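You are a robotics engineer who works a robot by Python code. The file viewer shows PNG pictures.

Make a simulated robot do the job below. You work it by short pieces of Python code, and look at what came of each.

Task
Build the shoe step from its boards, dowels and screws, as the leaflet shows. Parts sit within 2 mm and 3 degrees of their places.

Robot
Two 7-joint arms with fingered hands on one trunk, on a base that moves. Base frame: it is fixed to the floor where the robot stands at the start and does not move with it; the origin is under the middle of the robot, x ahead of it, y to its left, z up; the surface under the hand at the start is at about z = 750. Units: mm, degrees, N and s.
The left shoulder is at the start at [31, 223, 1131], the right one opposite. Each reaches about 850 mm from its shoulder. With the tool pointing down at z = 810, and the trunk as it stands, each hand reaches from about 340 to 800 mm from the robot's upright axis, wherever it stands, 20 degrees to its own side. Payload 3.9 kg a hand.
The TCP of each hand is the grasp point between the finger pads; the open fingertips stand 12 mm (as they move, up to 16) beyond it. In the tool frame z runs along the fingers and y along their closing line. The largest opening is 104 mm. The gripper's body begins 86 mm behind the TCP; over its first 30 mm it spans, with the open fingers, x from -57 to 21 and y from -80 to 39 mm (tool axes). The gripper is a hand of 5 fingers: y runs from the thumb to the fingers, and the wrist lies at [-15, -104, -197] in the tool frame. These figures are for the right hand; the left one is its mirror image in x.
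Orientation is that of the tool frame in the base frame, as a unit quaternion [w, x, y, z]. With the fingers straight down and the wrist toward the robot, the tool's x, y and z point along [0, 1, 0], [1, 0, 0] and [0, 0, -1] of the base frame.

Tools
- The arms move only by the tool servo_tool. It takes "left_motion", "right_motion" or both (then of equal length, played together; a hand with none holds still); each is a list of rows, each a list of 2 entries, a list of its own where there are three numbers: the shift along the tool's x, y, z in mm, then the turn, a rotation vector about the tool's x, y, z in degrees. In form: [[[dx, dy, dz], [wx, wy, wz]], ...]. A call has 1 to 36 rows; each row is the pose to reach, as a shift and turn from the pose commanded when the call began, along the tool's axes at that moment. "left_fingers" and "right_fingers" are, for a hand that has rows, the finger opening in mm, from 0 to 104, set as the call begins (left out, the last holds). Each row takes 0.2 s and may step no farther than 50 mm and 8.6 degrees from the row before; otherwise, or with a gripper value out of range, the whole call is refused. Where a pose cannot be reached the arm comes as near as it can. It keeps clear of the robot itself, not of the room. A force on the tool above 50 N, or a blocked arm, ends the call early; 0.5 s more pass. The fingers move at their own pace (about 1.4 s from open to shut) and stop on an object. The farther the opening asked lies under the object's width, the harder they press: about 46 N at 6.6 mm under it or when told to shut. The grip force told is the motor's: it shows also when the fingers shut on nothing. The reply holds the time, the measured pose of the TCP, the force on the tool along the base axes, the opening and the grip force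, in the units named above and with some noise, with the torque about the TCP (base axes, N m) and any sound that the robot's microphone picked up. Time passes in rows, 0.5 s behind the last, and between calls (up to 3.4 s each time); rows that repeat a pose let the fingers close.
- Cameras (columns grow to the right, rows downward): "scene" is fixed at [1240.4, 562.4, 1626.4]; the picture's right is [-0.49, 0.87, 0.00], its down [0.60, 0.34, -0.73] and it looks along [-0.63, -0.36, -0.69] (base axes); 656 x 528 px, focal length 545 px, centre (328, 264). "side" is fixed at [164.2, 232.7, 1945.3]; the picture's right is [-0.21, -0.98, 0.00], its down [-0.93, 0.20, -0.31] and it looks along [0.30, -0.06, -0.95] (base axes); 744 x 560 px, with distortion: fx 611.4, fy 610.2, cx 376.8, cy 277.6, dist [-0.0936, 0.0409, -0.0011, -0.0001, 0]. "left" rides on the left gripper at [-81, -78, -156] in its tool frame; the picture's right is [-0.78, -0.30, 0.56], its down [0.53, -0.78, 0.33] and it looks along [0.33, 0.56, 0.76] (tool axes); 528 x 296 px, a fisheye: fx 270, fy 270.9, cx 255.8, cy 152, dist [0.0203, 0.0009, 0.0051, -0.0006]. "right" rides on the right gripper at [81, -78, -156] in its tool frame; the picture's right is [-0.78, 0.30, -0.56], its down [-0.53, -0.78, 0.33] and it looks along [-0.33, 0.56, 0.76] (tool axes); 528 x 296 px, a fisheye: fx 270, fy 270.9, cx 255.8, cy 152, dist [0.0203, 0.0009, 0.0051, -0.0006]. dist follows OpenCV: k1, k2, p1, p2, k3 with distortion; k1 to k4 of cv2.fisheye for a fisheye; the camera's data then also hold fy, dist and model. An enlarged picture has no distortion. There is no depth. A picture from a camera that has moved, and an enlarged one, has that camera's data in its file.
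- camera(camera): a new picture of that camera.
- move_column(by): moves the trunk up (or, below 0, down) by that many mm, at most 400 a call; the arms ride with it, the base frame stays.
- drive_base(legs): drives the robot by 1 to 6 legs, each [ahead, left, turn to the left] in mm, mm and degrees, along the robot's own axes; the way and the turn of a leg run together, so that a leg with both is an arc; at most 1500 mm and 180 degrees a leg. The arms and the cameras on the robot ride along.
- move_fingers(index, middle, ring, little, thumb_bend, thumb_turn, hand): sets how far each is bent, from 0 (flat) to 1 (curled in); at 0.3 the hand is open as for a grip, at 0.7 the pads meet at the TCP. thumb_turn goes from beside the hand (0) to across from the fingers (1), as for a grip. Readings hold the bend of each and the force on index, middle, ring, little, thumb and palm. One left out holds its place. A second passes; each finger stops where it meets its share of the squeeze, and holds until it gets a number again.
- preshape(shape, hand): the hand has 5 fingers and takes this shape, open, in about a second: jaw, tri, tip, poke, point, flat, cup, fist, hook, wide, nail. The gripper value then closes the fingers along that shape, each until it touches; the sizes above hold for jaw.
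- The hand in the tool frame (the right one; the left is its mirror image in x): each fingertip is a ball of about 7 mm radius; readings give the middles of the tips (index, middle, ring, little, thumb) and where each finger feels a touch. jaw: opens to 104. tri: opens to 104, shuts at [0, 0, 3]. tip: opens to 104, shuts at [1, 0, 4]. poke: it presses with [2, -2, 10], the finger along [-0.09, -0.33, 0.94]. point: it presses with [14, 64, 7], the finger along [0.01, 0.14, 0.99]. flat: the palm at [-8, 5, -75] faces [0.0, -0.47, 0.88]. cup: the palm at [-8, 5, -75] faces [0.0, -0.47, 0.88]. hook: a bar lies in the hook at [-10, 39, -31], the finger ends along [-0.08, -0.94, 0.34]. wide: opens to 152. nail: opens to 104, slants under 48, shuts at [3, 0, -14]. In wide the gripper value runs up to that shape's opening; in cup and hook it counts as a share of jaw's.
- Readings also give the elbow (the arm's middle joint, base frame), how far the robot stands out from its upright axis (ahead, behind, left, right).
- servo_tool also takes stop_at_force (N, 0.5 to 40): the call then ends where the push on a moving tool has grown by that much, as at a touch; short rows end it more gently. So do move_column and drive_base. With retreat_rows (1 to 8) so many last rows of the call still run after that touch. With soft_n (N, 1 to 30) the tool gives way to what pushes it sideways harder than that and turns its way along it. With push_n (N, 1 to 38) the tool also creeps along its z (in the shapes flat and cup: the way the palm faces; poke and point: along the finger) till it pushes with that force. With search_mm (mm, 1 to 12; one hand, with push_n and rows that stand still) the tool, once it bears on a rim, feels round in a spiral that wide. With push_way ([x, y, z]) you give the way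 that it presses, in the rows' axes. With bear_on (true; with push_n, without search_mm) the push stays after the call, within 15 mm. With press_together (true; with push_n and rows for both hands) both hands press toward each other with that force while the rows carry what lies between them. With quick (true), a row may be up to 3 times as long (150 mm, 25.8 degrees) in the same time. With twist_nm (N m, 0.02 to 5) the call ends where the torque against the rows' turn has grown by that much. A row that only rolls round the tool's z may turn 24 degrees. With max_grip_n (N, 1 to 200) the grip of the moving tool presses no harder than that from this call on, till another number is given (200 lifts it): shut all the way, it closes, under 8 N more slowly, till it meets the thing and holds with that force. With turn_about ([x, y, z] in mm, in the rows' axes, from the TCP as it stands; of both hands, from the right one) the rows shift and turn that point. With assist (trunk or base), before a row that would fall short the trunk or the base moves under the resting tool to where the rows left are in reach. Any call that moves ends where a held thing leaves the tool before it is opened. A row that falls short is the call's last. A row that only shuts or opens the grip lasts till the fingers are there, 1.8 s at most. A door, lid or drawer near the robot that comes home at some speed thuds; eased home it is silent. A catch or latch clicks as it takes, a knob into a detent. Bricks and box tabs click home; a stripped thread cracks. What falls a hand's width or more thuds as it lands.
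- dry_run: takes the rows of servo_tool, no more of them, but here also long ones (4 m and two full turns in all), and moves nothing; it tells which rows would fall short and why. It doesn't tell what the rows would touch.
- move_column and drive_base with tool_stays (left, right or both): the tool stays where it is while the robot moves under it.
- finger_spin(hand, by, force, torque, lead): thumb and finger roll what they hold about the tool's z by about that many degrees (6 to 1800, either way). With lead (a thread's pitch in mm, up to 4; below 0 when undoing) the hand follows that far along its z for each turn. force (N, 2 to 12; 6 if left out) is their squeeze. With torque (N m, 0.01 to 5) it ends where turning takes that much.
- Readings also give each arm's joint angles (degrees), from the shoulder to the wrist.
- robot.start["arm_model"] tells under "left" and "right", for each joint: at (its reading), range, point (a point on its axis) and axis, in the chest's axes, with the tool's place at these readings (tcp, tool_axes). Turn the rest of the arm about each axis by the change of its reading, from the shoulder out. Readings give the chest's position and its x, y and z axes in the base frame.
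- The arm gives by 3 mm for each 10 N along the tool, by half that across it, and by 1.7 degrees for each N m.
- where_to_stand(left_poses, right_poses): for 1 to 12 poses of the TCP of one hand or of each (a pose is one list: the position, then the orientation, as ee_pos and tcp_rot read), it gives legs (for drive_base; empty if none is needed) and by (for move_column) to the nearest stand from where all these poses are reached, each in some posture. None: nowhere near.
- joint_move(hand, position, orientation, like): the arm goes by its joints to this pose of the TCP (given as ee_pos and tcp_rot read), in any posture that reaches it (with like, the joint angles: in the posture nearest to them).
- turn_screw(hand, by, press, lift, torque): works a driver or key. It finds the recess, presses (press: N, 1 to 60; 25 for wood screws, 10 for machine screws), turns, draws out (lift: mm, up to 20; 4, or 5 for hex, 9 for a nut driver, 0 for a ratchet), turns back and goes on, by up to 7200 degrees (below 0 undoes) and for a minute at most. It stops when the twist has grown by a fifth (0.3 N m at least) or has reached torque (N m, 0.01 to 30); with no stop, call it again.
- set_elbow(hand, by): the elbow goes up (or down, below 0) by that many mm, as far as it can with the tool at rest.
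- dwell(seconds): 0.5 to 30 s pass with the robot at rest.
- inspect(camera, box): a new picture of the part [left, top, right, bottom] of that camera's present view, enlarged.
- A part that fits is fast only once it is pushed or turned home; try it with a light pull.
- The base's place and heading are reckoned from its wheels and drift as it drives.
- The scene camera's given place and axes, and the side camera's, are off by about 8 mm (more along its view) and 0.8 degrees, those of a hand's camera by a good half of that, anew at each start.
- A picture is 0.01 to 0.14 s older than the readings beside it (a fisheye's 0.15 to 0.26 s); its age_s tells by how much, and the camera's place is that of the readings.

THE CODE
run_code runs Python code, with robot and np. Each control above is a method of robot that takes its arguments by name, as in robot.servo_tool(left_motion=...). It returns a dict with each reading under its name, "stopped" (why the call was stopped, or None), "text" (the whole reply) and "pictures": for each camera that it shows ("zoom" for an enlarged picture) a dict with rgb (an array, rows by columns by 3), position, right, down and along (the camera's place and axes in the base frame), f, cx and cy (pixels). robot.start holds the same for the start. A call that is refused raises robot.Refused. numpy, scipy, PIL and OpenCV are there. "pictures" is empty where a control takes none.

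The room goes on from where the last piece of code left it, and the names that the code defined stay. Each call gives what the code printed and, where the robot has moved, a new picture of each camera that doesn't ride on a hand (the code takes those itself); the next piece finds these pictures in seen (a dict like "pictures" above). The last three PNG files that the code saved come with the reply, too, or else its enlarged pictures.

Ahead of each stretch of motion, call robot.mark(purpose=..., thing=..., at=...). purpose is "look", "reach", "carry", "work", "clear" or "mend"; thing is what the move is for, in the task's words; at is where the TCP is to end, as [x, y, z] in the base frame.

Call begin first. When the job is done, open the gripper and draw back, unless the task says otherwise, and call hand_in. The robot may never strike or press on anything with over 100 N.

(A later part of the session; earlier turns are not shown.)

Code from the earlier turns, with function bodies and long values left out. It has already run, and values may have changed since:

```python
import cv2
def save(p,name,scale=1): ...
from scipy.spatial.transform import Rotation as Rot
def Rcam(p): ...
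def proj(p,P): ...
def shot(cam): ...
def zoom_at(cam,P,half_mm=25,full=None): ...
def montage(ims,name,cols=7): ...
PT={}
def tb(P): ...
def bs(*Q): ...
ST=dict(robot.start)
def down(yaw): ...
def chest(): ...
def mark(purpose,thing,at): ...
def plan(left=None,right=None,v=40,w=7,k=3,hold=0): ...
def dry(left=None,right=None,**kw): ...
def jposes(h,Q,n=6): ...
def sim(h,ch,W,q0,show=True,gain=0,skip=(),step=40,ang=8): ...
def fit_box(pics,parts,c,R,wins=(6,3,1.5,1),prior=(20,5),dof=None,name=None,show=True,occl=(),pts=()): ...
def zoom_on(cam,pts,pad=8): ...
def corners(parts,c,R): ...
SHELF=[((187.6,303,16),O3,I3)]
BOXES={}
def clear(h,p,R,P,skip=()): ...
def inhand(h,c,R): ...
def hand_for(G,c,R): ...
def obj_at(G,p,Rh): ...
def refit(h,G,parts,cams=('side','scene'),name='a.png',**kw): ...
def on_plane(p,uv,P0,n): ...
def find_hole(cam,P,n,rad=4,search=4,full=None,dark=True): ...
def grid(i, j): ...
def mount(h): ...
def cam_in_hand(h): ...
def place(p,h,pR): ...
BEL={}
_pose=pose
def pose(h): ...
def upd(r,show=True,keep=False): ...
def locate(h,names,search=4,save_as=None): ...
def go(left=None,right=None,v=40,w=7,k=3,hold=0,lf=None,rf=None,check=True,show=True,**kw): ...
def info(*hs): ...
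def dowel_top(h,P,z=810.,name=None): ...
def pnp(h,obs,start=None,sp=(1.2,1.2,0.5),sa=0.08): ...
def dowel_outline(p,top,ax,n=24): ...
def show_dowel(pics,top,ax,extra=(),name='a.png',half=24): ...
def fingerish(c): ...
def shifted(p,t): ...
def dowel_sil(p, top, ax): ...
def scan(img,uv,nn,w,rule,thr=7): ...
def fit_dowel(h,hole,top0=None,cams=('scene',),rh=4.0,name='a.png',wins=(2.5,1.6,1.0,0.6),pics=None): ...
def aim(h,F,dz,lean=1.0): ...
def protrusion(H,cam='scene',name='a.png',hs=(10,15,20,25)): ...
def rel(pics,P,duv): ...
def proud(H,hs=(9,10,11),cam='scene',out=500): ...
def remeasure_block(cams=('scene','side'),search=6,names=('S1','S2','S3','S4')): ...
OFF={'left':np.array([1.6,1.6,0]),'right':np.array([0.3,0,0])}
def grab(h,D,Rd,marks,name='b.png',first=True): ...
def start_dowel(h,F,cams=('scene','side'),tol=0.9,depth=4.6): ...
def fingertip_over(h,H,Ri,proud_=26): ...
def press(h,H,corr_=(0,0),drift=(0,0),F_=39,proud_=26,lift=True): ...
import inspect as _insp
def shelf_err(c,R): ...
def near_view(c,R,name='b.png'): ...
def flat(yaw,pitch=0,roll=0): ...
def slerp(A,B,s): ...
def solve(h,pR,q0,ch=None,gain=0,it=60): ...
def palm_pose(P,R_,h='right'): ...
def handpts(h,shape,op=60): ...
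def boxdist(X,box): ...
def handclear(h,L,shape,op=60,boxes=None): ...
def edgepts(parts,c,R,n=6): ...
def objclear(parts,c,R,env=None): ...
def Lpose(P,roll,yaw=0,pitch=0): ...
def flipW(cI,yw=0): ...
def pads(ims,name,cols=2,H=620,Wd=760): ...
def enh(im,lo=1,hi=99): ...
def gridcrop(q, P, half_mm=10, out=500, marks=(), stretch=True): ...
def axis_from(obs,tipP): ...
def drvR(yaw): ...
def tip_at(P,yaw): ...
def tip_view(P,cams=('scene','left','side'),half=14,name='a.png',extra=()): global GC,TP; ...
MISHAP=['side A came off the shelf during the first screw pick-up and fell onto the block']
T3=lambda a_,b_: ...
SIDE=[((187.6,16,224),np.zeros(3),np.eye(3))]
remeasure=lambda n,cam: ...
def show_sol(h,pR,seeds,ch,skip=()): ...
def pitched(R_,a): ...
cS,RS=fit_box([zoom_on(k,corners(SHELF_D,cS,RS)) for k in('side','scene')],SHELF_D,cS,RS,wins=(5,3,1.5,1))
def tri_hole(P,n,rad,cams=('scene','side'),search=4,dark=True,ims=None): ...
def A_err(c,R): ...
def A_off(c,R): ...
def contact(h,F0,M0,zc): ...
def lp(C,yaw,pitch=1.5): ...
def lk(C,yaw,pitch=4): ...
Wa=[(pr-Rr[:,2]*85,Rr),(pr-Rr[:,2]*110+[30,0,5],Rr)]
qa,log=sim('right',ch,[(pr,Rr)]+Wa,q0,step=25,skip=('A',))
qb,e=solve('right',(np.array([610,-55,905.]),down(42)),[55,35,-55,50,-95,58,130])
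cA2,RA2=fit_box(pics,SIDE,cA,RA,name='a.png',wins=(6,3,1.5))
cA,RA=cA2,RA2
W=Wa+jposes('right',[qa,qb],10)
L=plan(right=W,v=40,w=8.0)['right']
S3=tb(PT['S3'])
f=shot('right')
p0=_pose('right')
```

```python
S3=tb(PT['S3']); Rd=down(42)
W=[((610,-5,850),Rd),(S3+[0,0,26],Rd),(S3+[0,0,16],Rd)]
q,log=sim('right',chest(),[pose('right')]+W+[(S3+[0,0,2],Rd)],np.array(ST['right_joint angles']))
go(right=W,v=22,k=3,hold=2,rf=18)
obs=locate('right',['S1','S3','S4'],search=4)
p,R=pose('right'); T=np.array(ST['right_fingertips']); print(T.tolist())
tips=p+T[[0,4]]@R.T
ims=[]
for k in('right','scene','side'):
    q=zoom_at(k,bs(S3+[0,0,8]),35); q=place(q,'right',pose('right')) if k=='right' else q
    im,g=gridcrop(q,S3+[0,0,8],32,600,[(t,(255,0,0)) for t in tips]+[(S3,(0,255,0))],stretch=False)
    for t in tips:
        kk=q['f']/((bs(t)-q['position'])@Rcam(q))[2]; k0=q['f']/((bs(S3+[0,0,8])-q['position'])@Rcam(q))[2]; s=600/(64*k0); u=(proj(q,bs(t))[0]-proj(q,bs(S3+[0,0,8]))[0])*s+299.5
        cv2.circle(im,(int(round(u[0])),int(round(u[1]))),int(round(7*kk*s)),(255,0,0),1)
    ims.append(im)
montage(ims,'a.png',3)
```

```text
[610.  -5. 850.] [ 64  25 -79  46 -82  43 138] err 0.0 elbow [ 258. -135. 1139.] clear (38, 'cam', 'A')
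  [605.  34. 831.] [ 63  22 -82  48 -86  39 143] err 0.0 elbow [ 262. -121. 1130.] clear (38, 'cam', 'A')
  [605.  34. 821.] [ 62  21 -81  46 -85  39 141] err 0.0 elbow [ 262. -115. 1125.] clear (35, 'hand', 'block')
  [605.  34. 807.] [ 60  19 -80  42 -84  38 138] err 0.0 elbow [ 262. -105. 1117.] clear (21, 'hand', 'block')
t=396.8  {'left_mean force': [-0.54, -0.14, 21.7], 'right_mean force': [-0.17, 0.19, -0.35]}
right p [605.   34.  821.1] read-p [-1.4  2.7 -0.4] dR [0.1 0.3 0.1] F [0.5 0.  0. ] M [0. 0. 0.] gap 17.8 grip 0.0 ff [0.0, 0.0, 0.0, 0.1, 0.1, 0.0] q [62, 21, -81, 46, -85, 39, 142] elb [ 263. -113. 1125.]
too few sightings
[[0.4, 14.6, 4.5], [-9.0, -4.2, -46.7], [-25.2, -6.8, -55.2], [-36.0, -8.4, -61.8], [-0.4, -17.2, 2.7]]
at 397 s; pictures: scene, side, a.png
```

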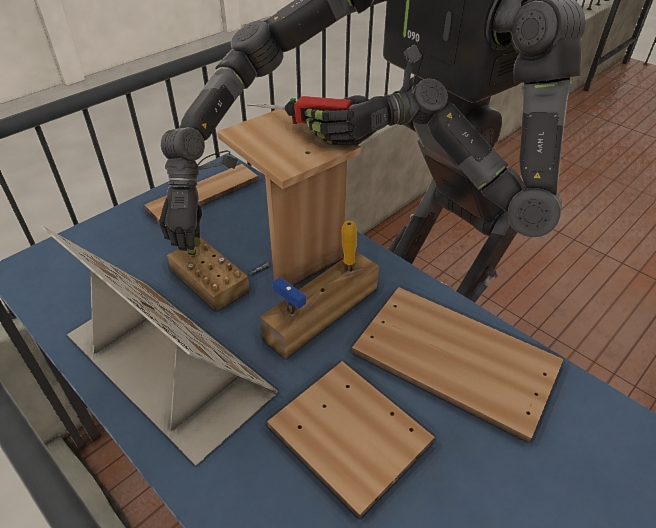

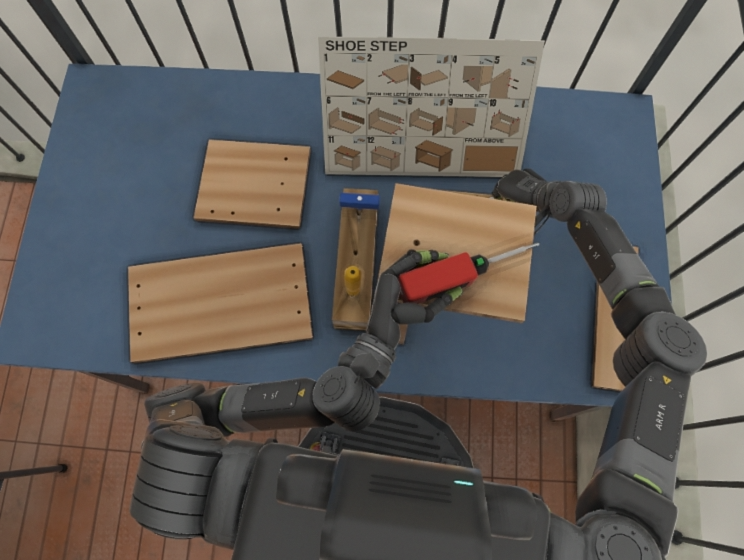

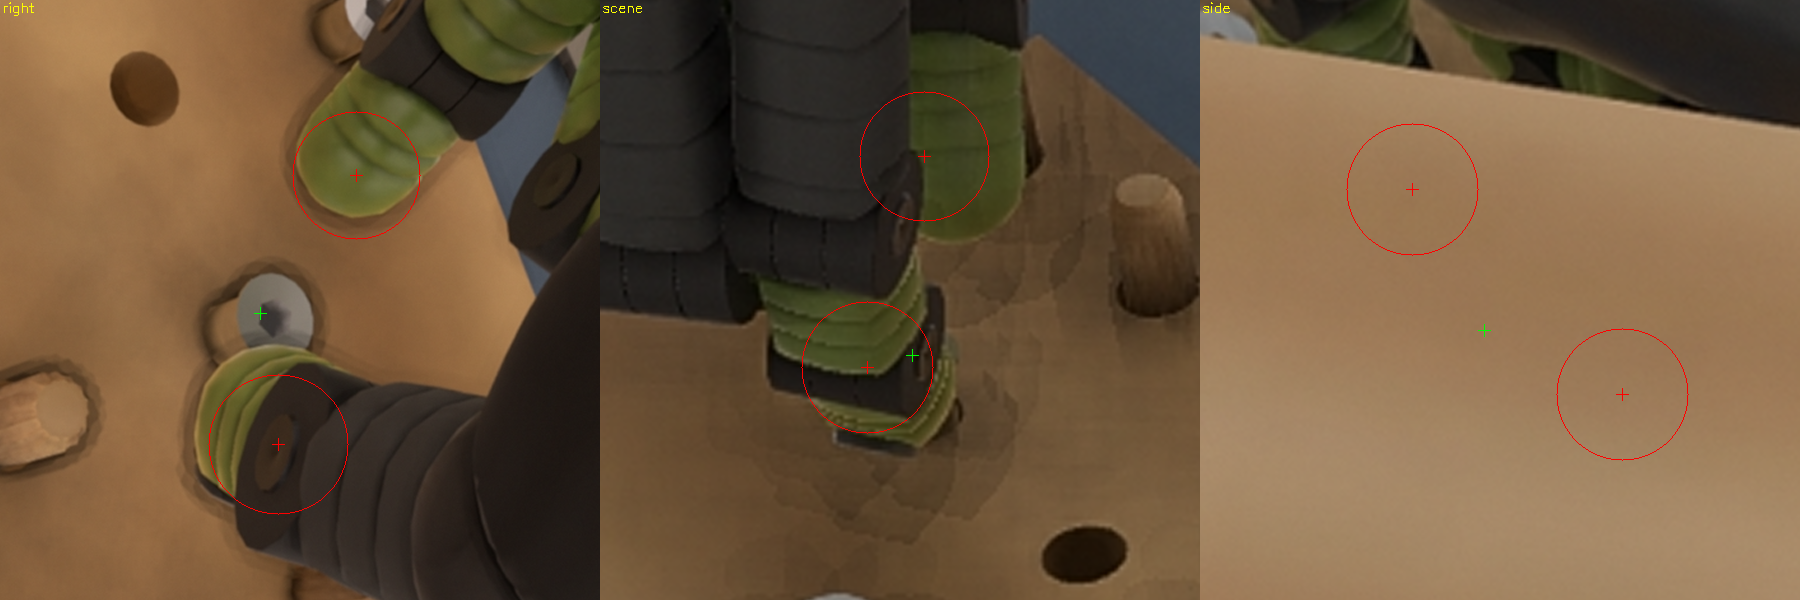

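```python
BEL.pop('right',None)
PT['h12']=bs(np.r_[grid(1,2)[:2],795.0]); PT['h02']=bs(np.r_[grid(0,2)[:2],795.0]); PT['h14']=bs(np.r_[grid(1,4)[:2],795.0])
obs=locate('right',['S1','S3'],search=4,save_as='b.png')
def tipview(h,P,cams=None,half=28,idx=(0,4),marks=(),name='a.png'):
    p,R=pose(h); T=np.array(ST[h+'_fingertips']); tips=p+T[list(idx)]@R.T; ims=[]
    for k in cams or (h,'scene','side'):
        q=zoom_at(k,bs(P),half+4)
        if q is None: continue
        q=place(q,h,pose(h)) if k==h else q
        im,g=gridcrop(q,P,half,600,[(t,(255,0,0)) for t in tips]+[(m,(0,255,0)) for m in marks],stretch=False)
        for t in tips:
            kk=q['f']/((bs(t)-q['position'])@Rcam(q))[2]; k0=q['f']/((bs(P)-q['position'])@Rcam(q))[2]; s=600/(2*half*k0); u=(proj(q,bs(t))[0]-proj(q,bs(P))[0])*s+299.5
            cv2.circle(im,(int(round(u[0])),int(round(u[1]))),int(round(7*kk*s)),(255,0,0),1)
        ims.append(im)
    montage(ims,name,3)
tipview('right',S3+[0,0,8],('right','scene'),marks=[S3])
p,R=pose('right'); print(R.T@(S3-p))
```

```text
too few sightings
[-3.02 -0.71 15.59]
at 397 s; pictures: b.png, a.png
```

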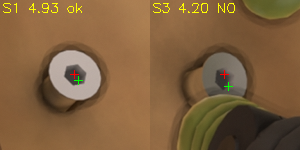

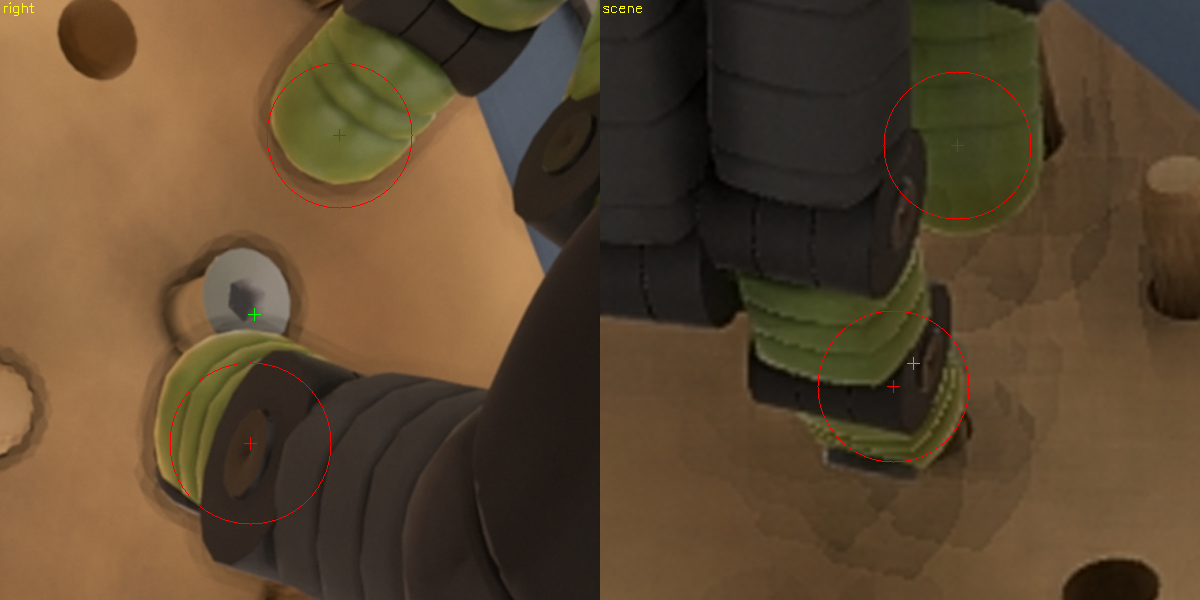

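```python
BEL['right']=pnp('right',obs); print(BEL['right'][0])
tipview('right',S3+[0,0,8],('right','scene'),half=22,marks=[S3,tb(PT['h12'])])
p,R=pose('right'); print(R.T@(S3-p))
```

```text
pnp right off the reading [ 0.35 -1.16 -0.02 -0.   -0.    0.  ] res [0.01]
[603.98  35.55 820.68]
[-1.92 -0.2  15.57]
at 397 s; pictures: a.png
```

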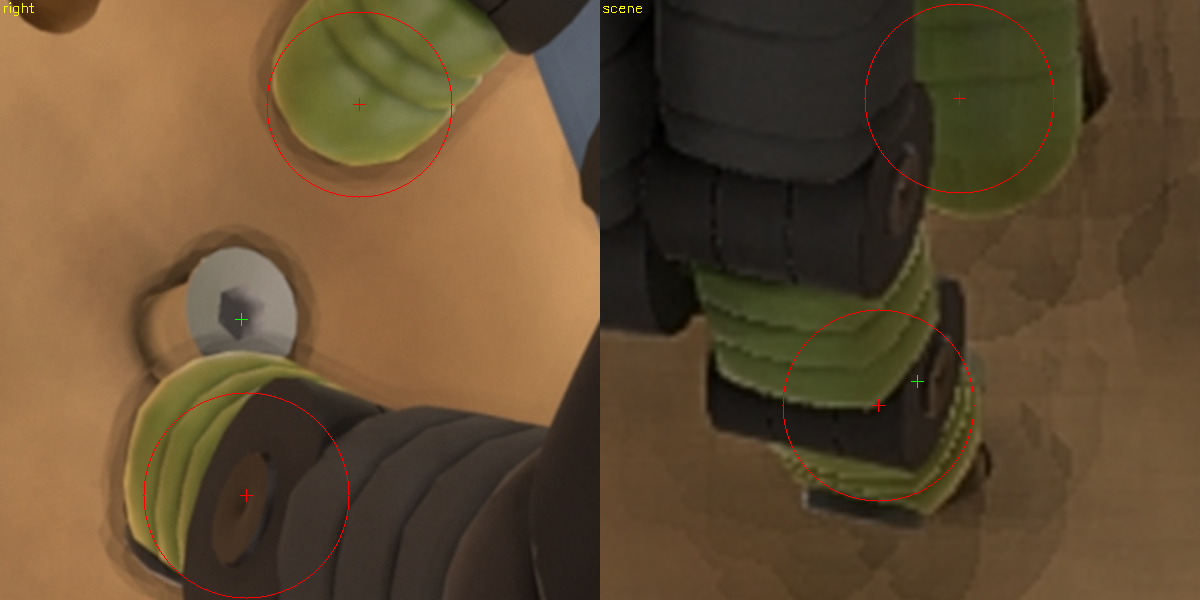

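```python
OFF['right']=np.array([1.6,0.2,0.])
tg=np.r_[S3[:2],806.7]-Rd@OFF['right']
go(right=[(tg+[0,0,8],Rd),(tg,Rd)],v=5,k=2,hold=2)
BEL.pop('right',None)
def locate1(h,names,**kw):
    obs=locate(h,names,**kw)
    if len(obs)==1: BEL[h]=pnp(h,obs)
    return obs
obs=locate1('right',['S1'])
tipview('right',S3+[0,0,0],('right','scene'),half=22,marks=[S3])
p,R=pose('right'); print(p,R.T@(S3-p))
```

```text
t=398.1  {'left_mean force': [-0.22, -0.49, 21.31], 'right_mean force': [-0.62, -0.24, 2.13], 'right_touch': [[2.6, 17.3, 12.2], None, None, None, [2.6, -21.1, 11.9]]}
right p [606.   32.7 806.7] read-p [-0.5 -0.3  2.5] dR [-0.1  0.  -0.3] F [-0.  -1.5  2.9] M [0.02 0.03 0.03] gap 18.2 grip 0.0 ff [2.0, 0.1, 0.0, 0.0, 0.6, 0.0] q [60, 20, -80, 43, -84, 38, 139] elb [ 265. -109. 1119.]
too few sightings
pnp right off the reading [-0.16 -0.92 -0.07 -0.   -0.    0.  ] res [0.01]
[605.33  31.43 809.13] [2.14 1.5  4.03]
at 398 s; pictures: scene, side, a.png
```

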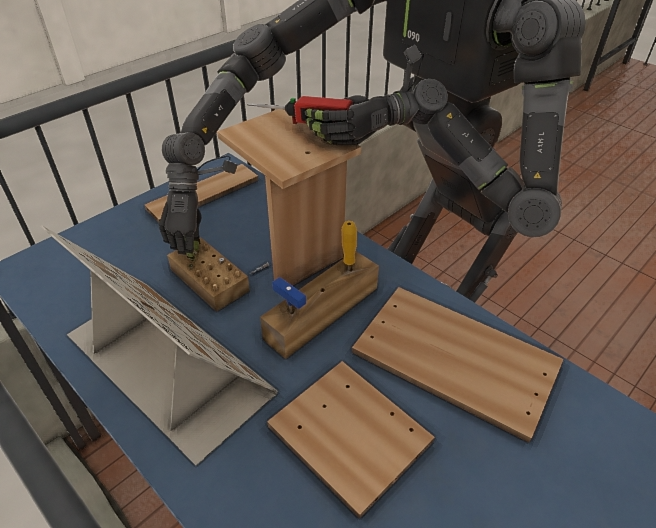

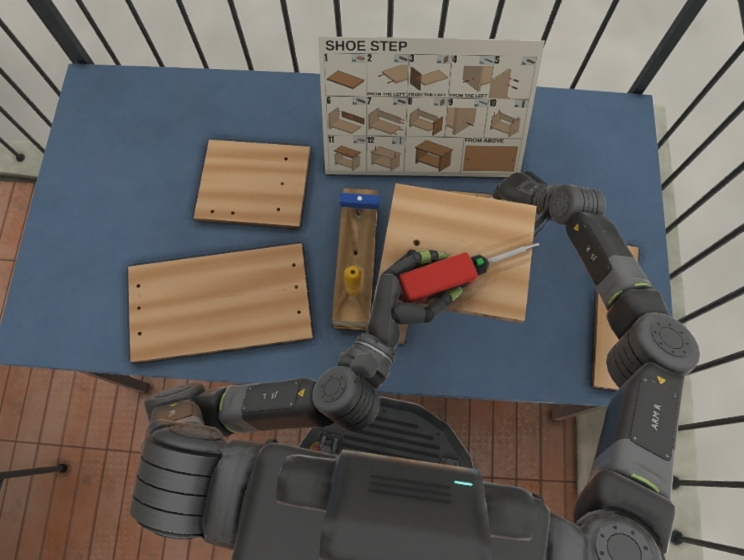

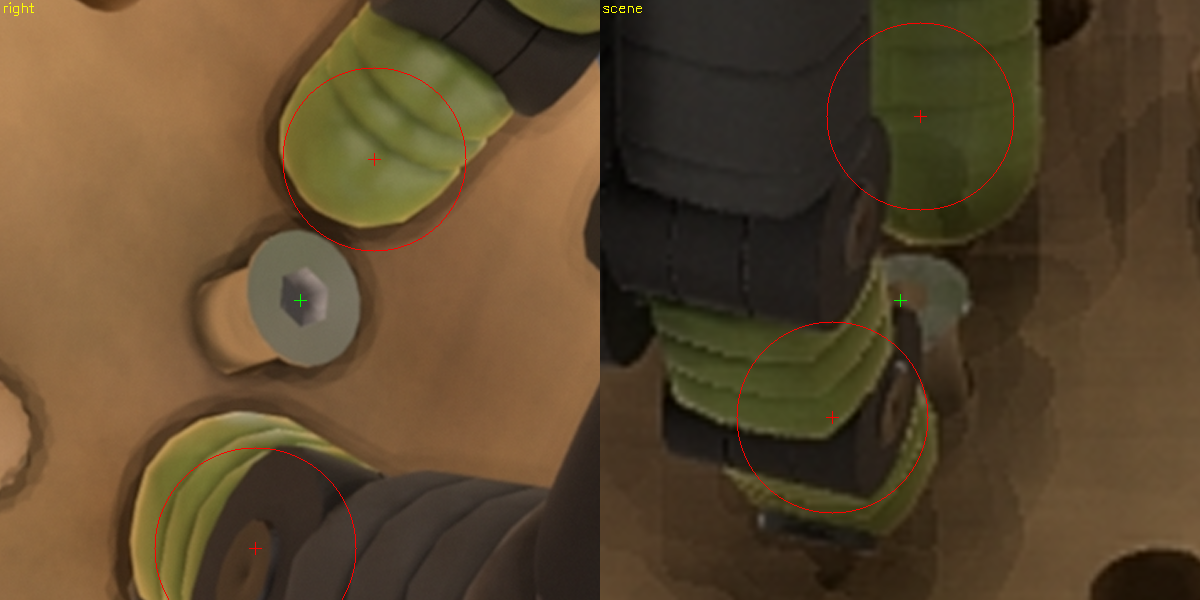

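```python
p,R=pose('right'); mark('reach','screw',p)
go(right=[(p+[0,0,1.2]+R@[0.2,0.9,0],R)],k=1,hold=2,max_grip_n=5,rf=0)
print(np.array(ST['right_fingertips'])[[0,4]].tolist(), ST.get('right_touch'))
BEL.pop('right',None); obs=locate1('right',['S1'])
tipview('right',S3+[0,0,0],('right','scene'),half=22,marks=[S3])
```

```text
t=399.2  {'left_mean force': [-0.52, 0.36, 21.49], 'right_mean force': [0.21, -0.03, 0.46], 'right_touch': [[2.5, 3.9, 4.0], None, None, None, [1.7, -5.3, 3.5]]}
right p [605.9  32.2 810.3] read-p [-0.5  0.6 -1.1] dR [-0.1  0.  -0. ] F [ 0.6 -0.2  0.2] M [-0.   -0.02  0.02] gap 7.6 grip 5.0 ff [4.3, 0.1, 0.1, 0.0, 4.3, 0.0] q [60, 20, -80, 43, -84, 38, 140] elb [ 264. -107. 1116.]
[[0.8, 9.6, 4.1], [0.6, -10.7, 2.3]] [[2.5, 3.9, 4.0], None, None, None, [1.7, -5.3, 3.5]]
too few sightings
pnp right off the reading [ 0.5  -0.27  0.03  0.    0.   -0.  ] res [0.01]
at 400 s; pictures: scene, side, a.png
```

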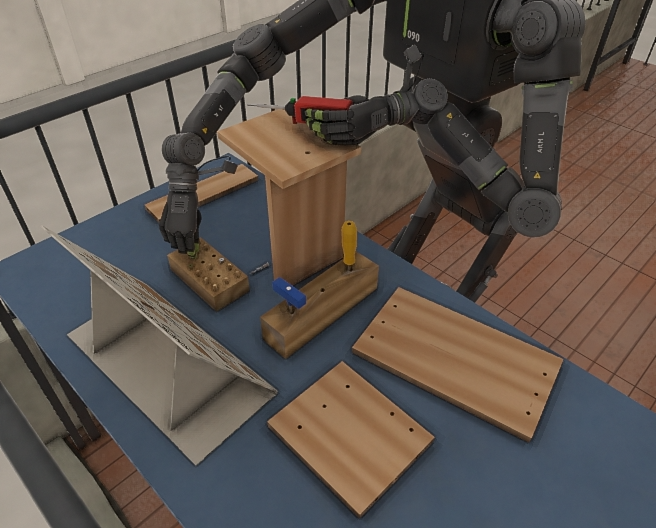

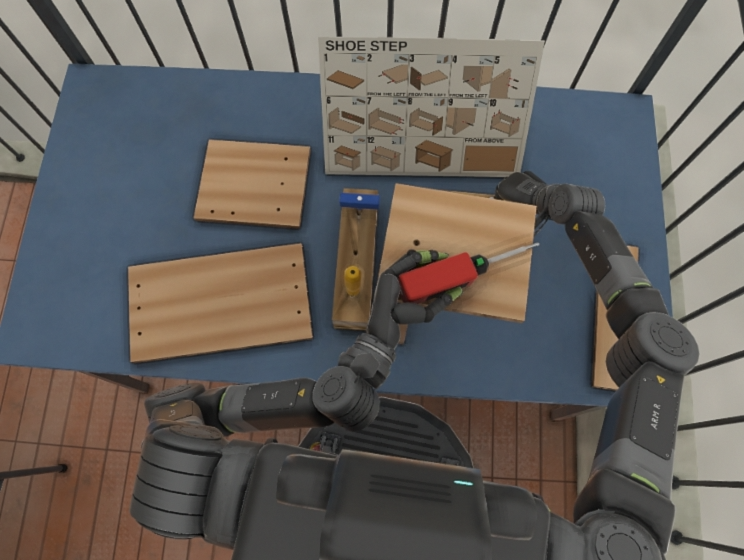

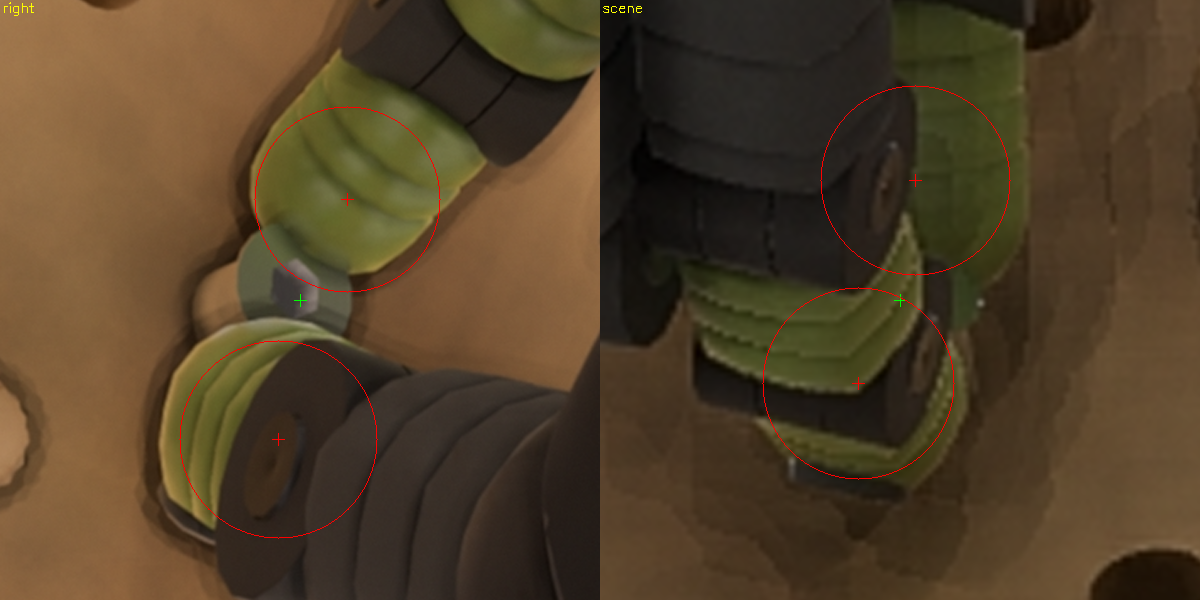

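```python
p,R=pose('right'); HOLE=cA+RA@np.array([0,-8,64.08]); print(HOLE)
mark('carry','screw',HOLE+[0,0,40])
W=[(p+[0,0,47],R)]
q,log=sim('right',chest(),[pose('right')]+W+[((635,15,868),R),((625,-50,888),R),((580,-50,1135),down(55)),((480,140,1150),down(72)),(HOLE+[0,0,62],down(83)),(HOLE+[0,0,30],down(83))],np.array(ST['right_joint angles']))
go(right=W,v=8,k=2,hold=1)
print(np.array(ST['right_fingertips'])[[0,4]].tolist(), ST.get('right_touch'))
p,R=pose('right')
tipview('right',p+[0,0,-28],('right','scene'),half=36)
```

```text
[ 428.94  224.66 1069.71]
  [606.  32. 856.] [ 65  24 -83  53 -87  40 148] err 0.0 elbow [ 261. -133. 1144.] clear (20, 'cam', 'A')
  [635.  15. 868.] [ 67  19 -79  39 -81  45 137] err 0.0 elbow [ 279. -105. 1149.] clear (18, 'cam', 'A')
  [625. -50. 888.] [ 67  26 -76  41 -78  49 131] err 0.0 elbow [ 263. -141. 1159.] clear (32, 'cam', 'A')
  [ 580.  -50. 1135.] [ 88  38 -74  62 -74  74 139] err 0.0 elbow [ 242. -202. 1269.] clear (62, 'cam', 'A')
  [ 480.  140. 1150.] [ 89  33 -76  92 -76  70 158] err 0.0 elbow [ 261. -179. 1273.] clear (115, 'hand', 'A')
  [ 429.  225. 1132.] [ 88  25 -77  98 -78  67 161] err 0.0 elbow [ 287. -140. 1266.] clear (100, 'hand', 'A')
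  [ 429.  225. 1100.] [ 85  26 -79  99 -81  64 160] err 0.0 elbow [ 285. -142. 1250.] clear (68, 'hand', 'A')
t=401.7 STOPPED: stopped in row 8 (right hand): the held thing left the tool; the commanded pose is now the measured one {'stopped in row 8 (right hand)': 'the held thing left the tool; the commanded pose is now the measured one'}
right p [608.5  31.3 854.4] read-p [-0.5  0.3 -0. ] dR [-0. -0.  0.] F [-0.2  0.3 -0.4] M [-0.   -0.02  0.  ] gap 0.0 grip 5.2 ff [0.0, 0.0, 0.0, 0.0, 0.0, 0.0] q [66, 25, -84, 53, -86, 39, 149] elb [ 264. -134. 1147.]
[[1.2, 5.8, 4.4], [0.0, -6.9, 3.2]] [[2.5, 3.9, 4.0], None, None, None, [1.7, -5.3, 3.5]]
at 402 s; pictures: scene, side, a.png
```

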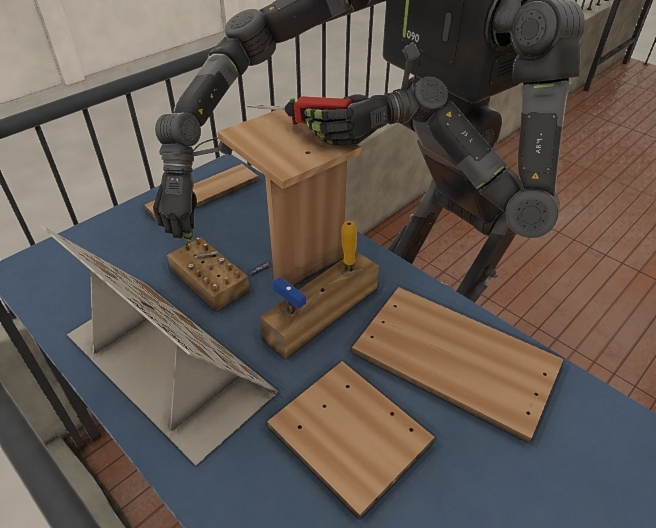

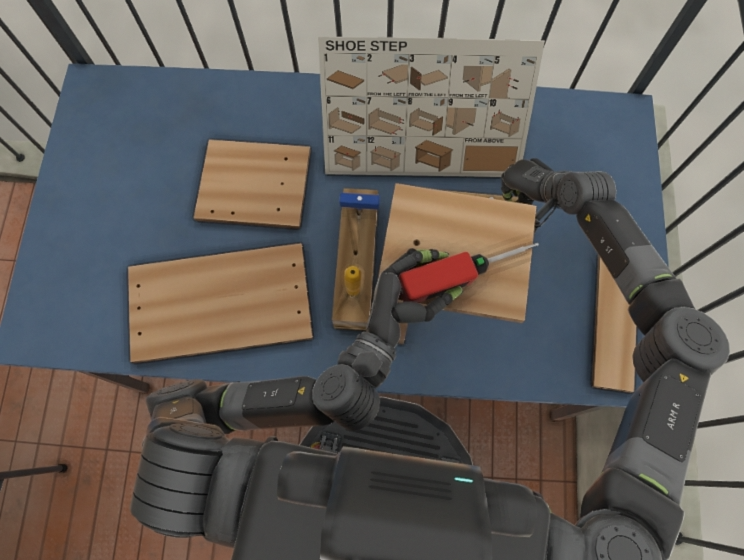

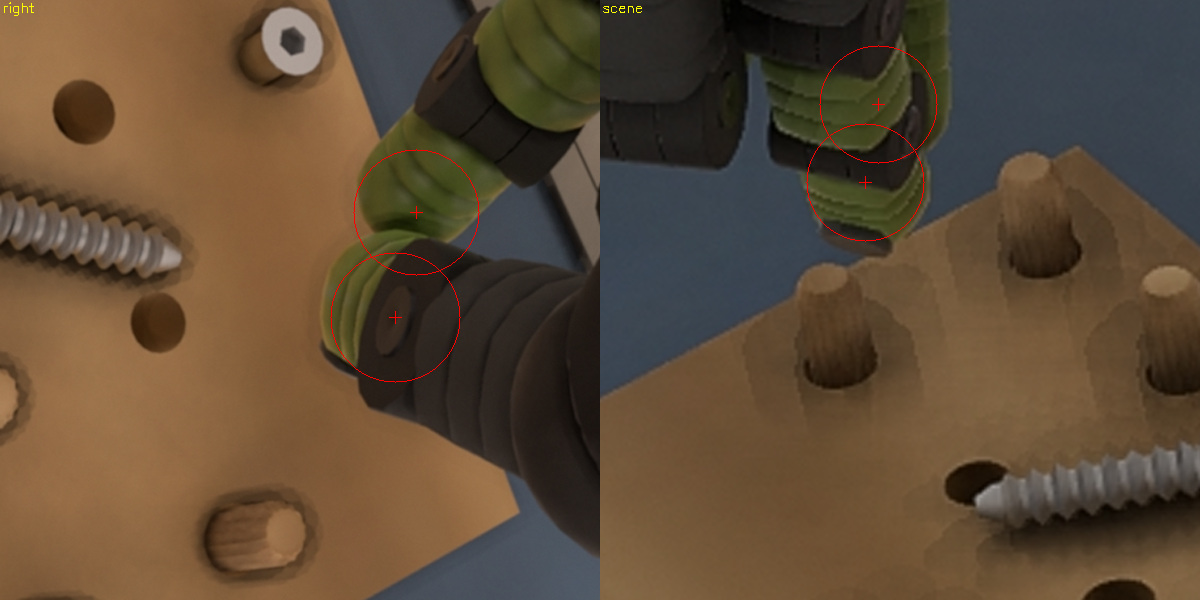

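```python
MISHAP.append('t=401: screw S3 slipped sideways out of the right pinch as it cleared its hole; lies on the block')
f=shot('right'); z1=zoom_at('right',bs([590,60,799]),60); z2=zoom_at('scene',bs([590,60,799]),60); z3=zoom_at('right',bs([520,140,754]),40)
pads([z1['rgb'],z2['rgb'],z3['rgb'],cv2.resize(f['rgb'],None,fx=1.4,fy=1.4)],'a.png'); print(z1['rgb'].shape,z2['rgb'].shape); info()
```

```text
(528, 528, 3) (528, 656, 3)
left p [ 363.7  181.1 1115.7] read-p [0. 0. 0.] dR [0. 0. 0.] F [ 0.2 -1.3  3.7] M [ 0.33 -0.02  0.  ] gap 24.8 grip 46.4 ff [26.2, 17.1, 0.1, 6.4, 43.5, 0.0] q [11, 24, -62, 142, -44, -67, 137] elb [150. 571. 972.]
right p [608.5  31.3 854.4] read-p [-0.5  0.3 -0. ] dR [-0. -0.  0.] F [-0.2  0.3 -0.4] M [-0.   -0.02  0.  ] gap 0.0 grip 5.2 ff [0.0, 0.0, 0.0, 0.0, 0.0, 0.0] q [66, 25, -84, 53, -86, 39, 149] elb [ 264. -134. 1147.]
at 402 s; pictures: a.png
```

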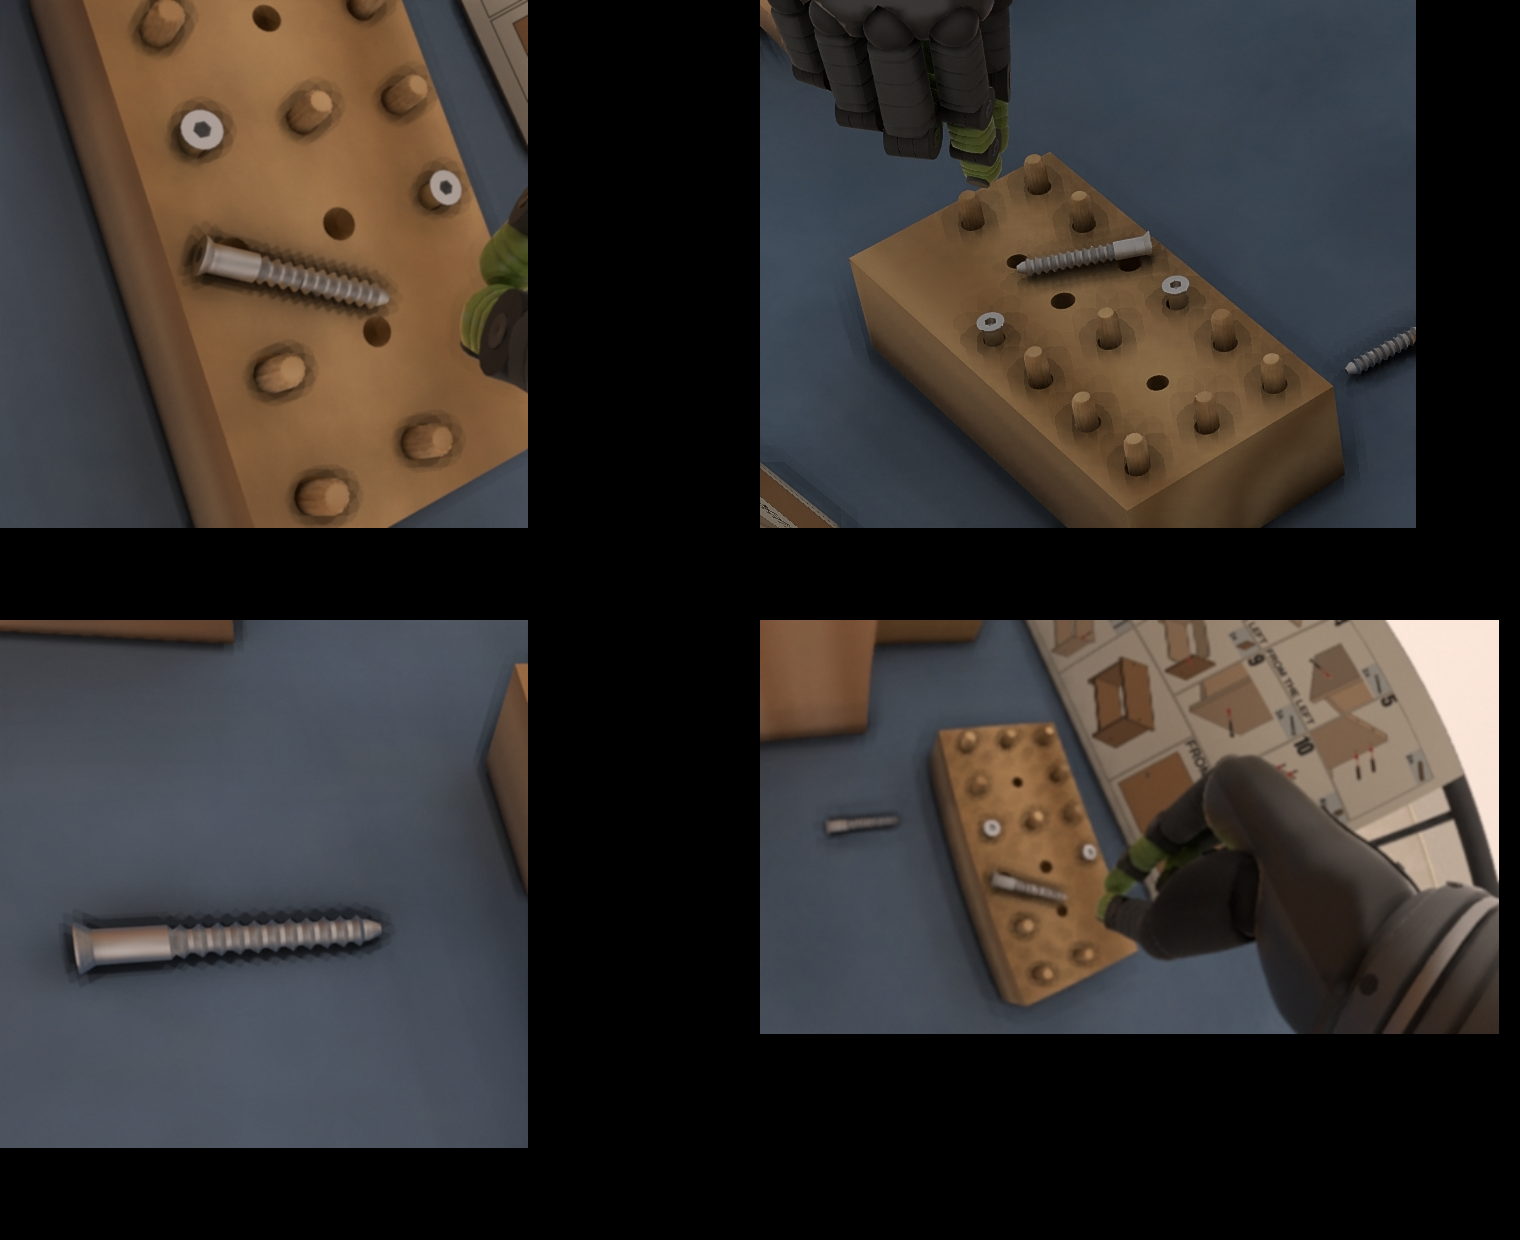

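```python
pics=[zoom_on(k,corners(SIDE,cA,RA)) for k in ('side','scene')]
cA2,RA2=fit_box(pics,SIDE,cA,RA,name='a.png',wins=(6,3,1.5))
print((cA2-cA).round(1),np.degrees(Rot.from_matrix(RA2@RA.T).as_rotvec()).round(2))
remeasure_block(names=('S1','S4'))
print(robot.start['text'][:3000] if 'text' in robot.start else robot.start.keys())
```

```text
fit c [ 422.07  161.19 1061.75] axes [[0.9941, -0.1083, 0.0023], [0.0021, -0.0024, -1.0], [0.1083, 0.9941, -0.0022]] n/med [(139, 0.08), (206, 0.09)]
[ 0.1  0.3 -0.2] [ 0.07 -0.04  0.04]
{'S1': [0.0, 0.0], 'S4': [0.0, -0.0]}
time_s: 0.0
left_ee_pos: [542.3, 198.6, 990.4]
left_tcp_rot: [-0.001, 0.707, 0.707, 0.0]
left_wrist_force: [0.3, -0.7, -0.2]
left_moment: [0.01, 0.03, 0.03]
left_finger_gap: 103.8
left_grasp_force: 0.1
left_shape: jaw
left_bend: [0.3, 0.3, 0.3, 0.3, 0.3, 0.97]
left_finger forces: [0.0, 0.1, 0.1, 0.0, 0.0, 0.0]
left_fingertips: [[-5.6, 57.7, 2.2], [10.8, 59.0, 4.3], [28.0, 59.9, 1.1], [43.2, 56.7, -18.5], [0.1, -58.7, 1.9]]
left_joint angles: [64.7, 34.9, -37.9, 106.4, 42.3, -101.8, 41.2]
left_elbow: [281.6, 398.7, 1008.4]
right_ee_pos: [450.2, -225.6, 1035.7]
right_tcp_rot: [-0.001, 0.707, 0.707, -0.001]
right_wrist_force: [0.6, -0.4, 0.6]
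right_moment: [-0.03, -0.04, 0.01]
right_finger_gap: 103.6
right_grasp_force: 0.0
right_shape: jaw
right_bend: [0.3, 0.3, 0.3, 0.3, 0.3, 0.97]
right_finger forces: [0.0, 0.1, 0.0, 0.1, 0.0, 0.0]
right_fingertips: [[6.7, 58.1, 2.8], [-11.9, 58.8, 4.0], [-28.1, 59.7, 0.0], [-43.0, 57.3, -18.4], [0.1, -59.4, 2.0]]
right_joint angles: [79.6, 54.9, -50.4, 124.3, -115.7, 99.9, -122.9]
right_elbow: [228.9, -481.9, 1093.0]
trunk travel left (down, up): [-249.0, 143.0]
robot x, y, heading: [1.1, 3.2, 0.2]
stands out: [619.0, 394.0, 479.0, 559.0]
chest position: [-8.7, -1.4, 1134.8]
chest axes: [[0.9972, 0.0, -0.0752], [0.0, 1.0, 0.0002], [0.0752, -0.0002, 0.9972]]
at 402 s; pictures: a.png
```

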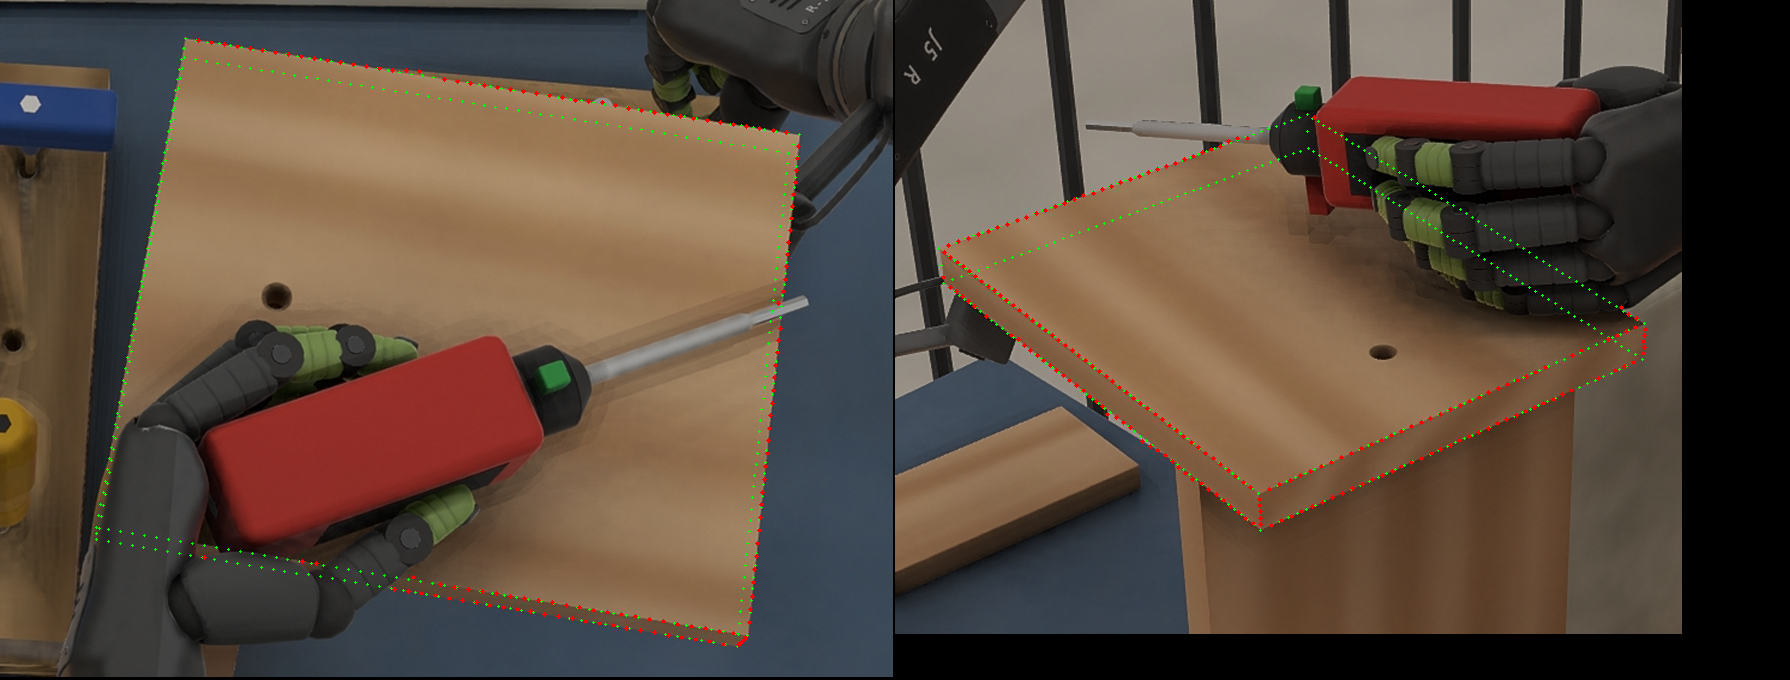

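```python
cA,RA=cA2,RA2
S4=tb(PT['S4']); Rd=down(45); OFF['right']=np.array([0.8,0.,0.])
mark('mend','screw',S4+[0,0,-5])
upd(robot.preshape(shape='nail',hand='right'))
pl,Rl=pose('left')
go(left=[(pl+[0,-0.8,-4.8],Rl)],right=[(S4+[-5,-6,38],Rd),(S4+[0,0,18],Rd)],v=12,k=3,hold=3,rf=20)
print(np.array(ST['right_fingertips']).tolist())
BEL.pop('right',None); obs=locate1('right',['S1','S4'],save_as='b.png')
tipview('right',S4+[0,0,10],('right','scene','side'),half=36,marks=[S4])
```

```text
t=402.6  
t=405.5  {'left_mean force': [0.29, 0.06, 7.88], 'right_mean force': [-0.11, 0.03, -0.19]}
left p [ 364.1  178.2 1111. ] read-p [1.1 2.5 1.8] dR [ 0.6  0.  -0.1] F [ 0.8 -2.3  8. ] M [ 0.83  0.11 -0.08] gap 24.9 grip 46.3 ff [25.9, 16.5, 1.8, 6.9, 42.8, 3.5] q [11, 24, -62, 141, -44, -66, 137] elb [148. 575. 973.]
right p [635.9  63.1 823.1] read-p [-0.2 -0.9  1.6] dR [-0.4 -0.  -0.1] F [-0.3  1.  -0.3] M [-0.02 -0.01  0.  ] gap 20.4 grip 0.0 ff [0.0, 0.0, 0.0, 0.1, 0.0, 0.0] q [64, 10, -78, 27, -78, 42, 128] elb [ 291.  -53. 1130.]
[[2.7, 17.2, -14.2], [-9.4, -3.4, -46.8], [-25.5, -7.5, -54.5], [-36.2, -7.2, -61.5], [2.1, -19.0, -14.7]]
pnp right off the reading [-0.12 -1.14  0.13  0.    0.01 -0.03] res [0.06 0.07]
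right at [635.54  61.05 824.83]
at 406 s; pictures: scene, side, b.png, a.png
```

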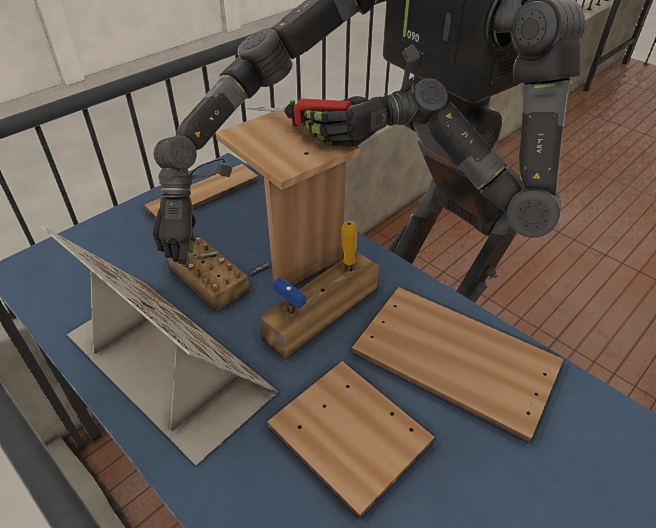

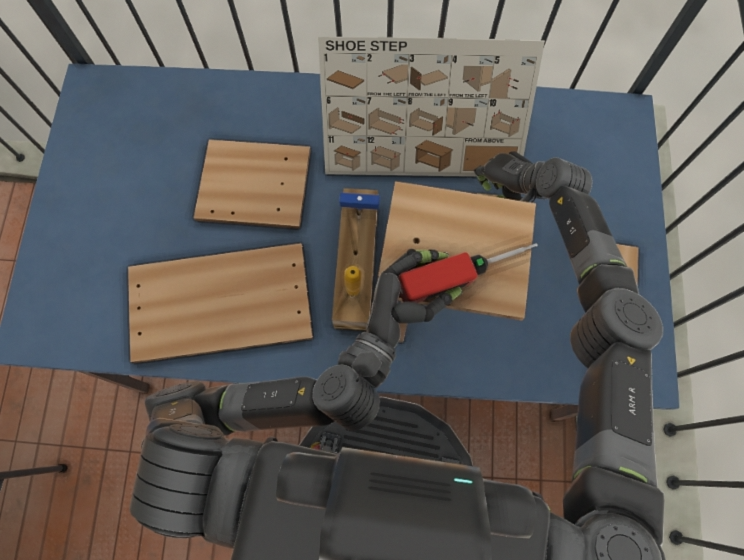

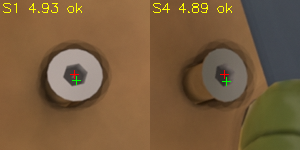

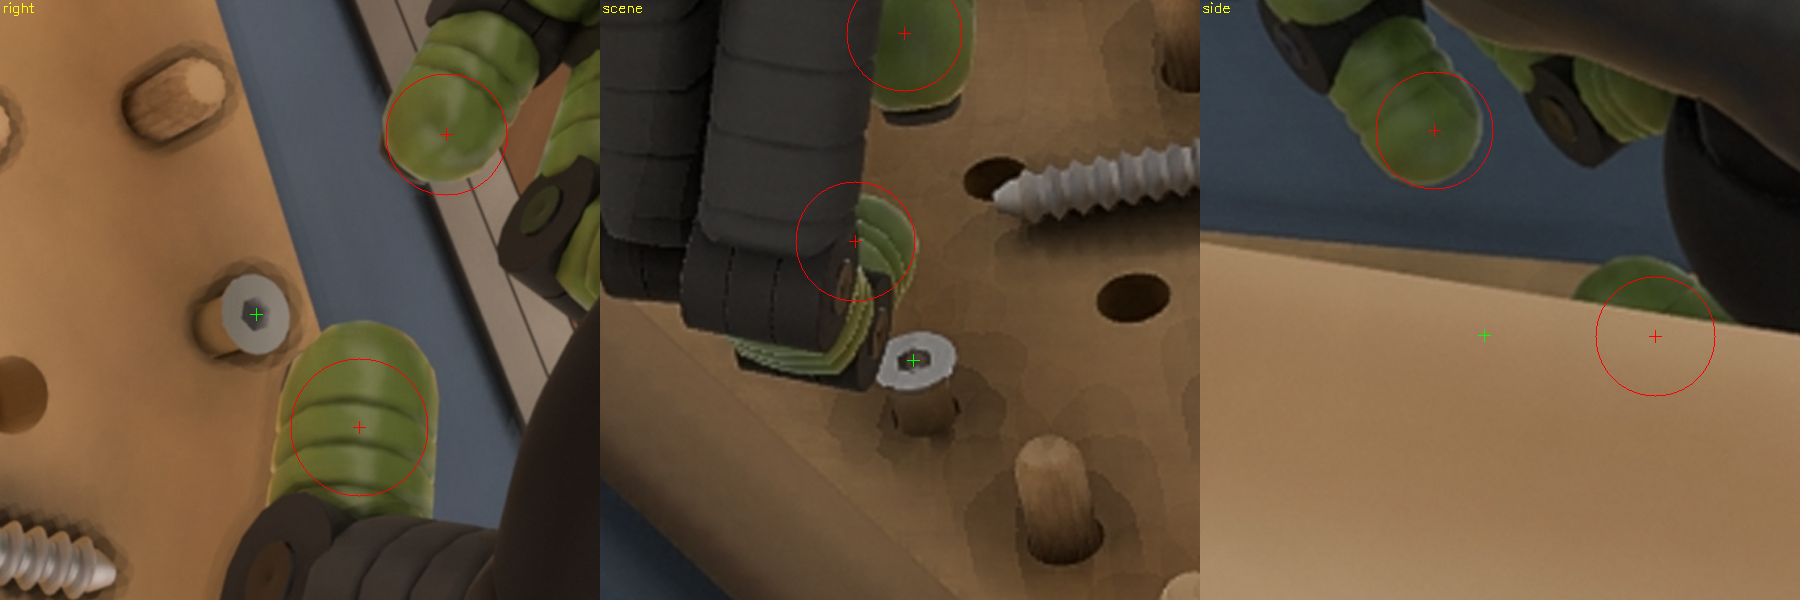

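```python
pics=[zoom_on(k,corners(SIDE,cA,RA)) for k in ('side','scene')]
cA2,RA2=fit_box(pics,SIDE,cA,RA,name='a.png',wins=(10,6,3,1.5))
print((cA2-cA).round(1),np.degrees(Rot.from_matrix(RA2@RA.T).as_rotvec()).round(2))
pics=[zoom_on(k,corners(SHELF,cS,RS)) for k in ('scene',)]
cS2,RS2=fit_box(pics,SHELF,cS,RS,name='b.png',wins=(10,6,3,1.5),dof=[1,1,0,1,0,1])
print((cS2-cS).round(1),np.degrees(Rot.from_matrix(RS2@RS.T).as_rotvec()).round(2)); print(ST.get('left_touch'))
```

```text
fit c [ 425.74  161.54 1061.78] axes [[0.9944, -0.1058, 0.0017], [0.0017, 0.0007, -1.0], [0.1058, 0.9944, 0.0009]] n/med [(141, 0.04), (207, 0.09)]
[3.7 0.4 0. ] [0.18 0.02 0.15]
fit c [432.95 225.3  902.32] axes [[0.9945, -0.1046, 0.0005], [0.0004, -0.0019, -1.0], [0.1046, 0.9945, -0.0018]] n/med [(162, 0.11)]
[3.9 0.8 0. ] [-0.07 -0.    0.76]
[[-7.0, 20.4, 4.0], [12.1, 21.2, 5.6], [26.9, 16.7, -2.5], [52.0, 23.0, -64.0], [1.2, -20.9, 1.9]]
at 406 s; pictures: a.png, b.png
```

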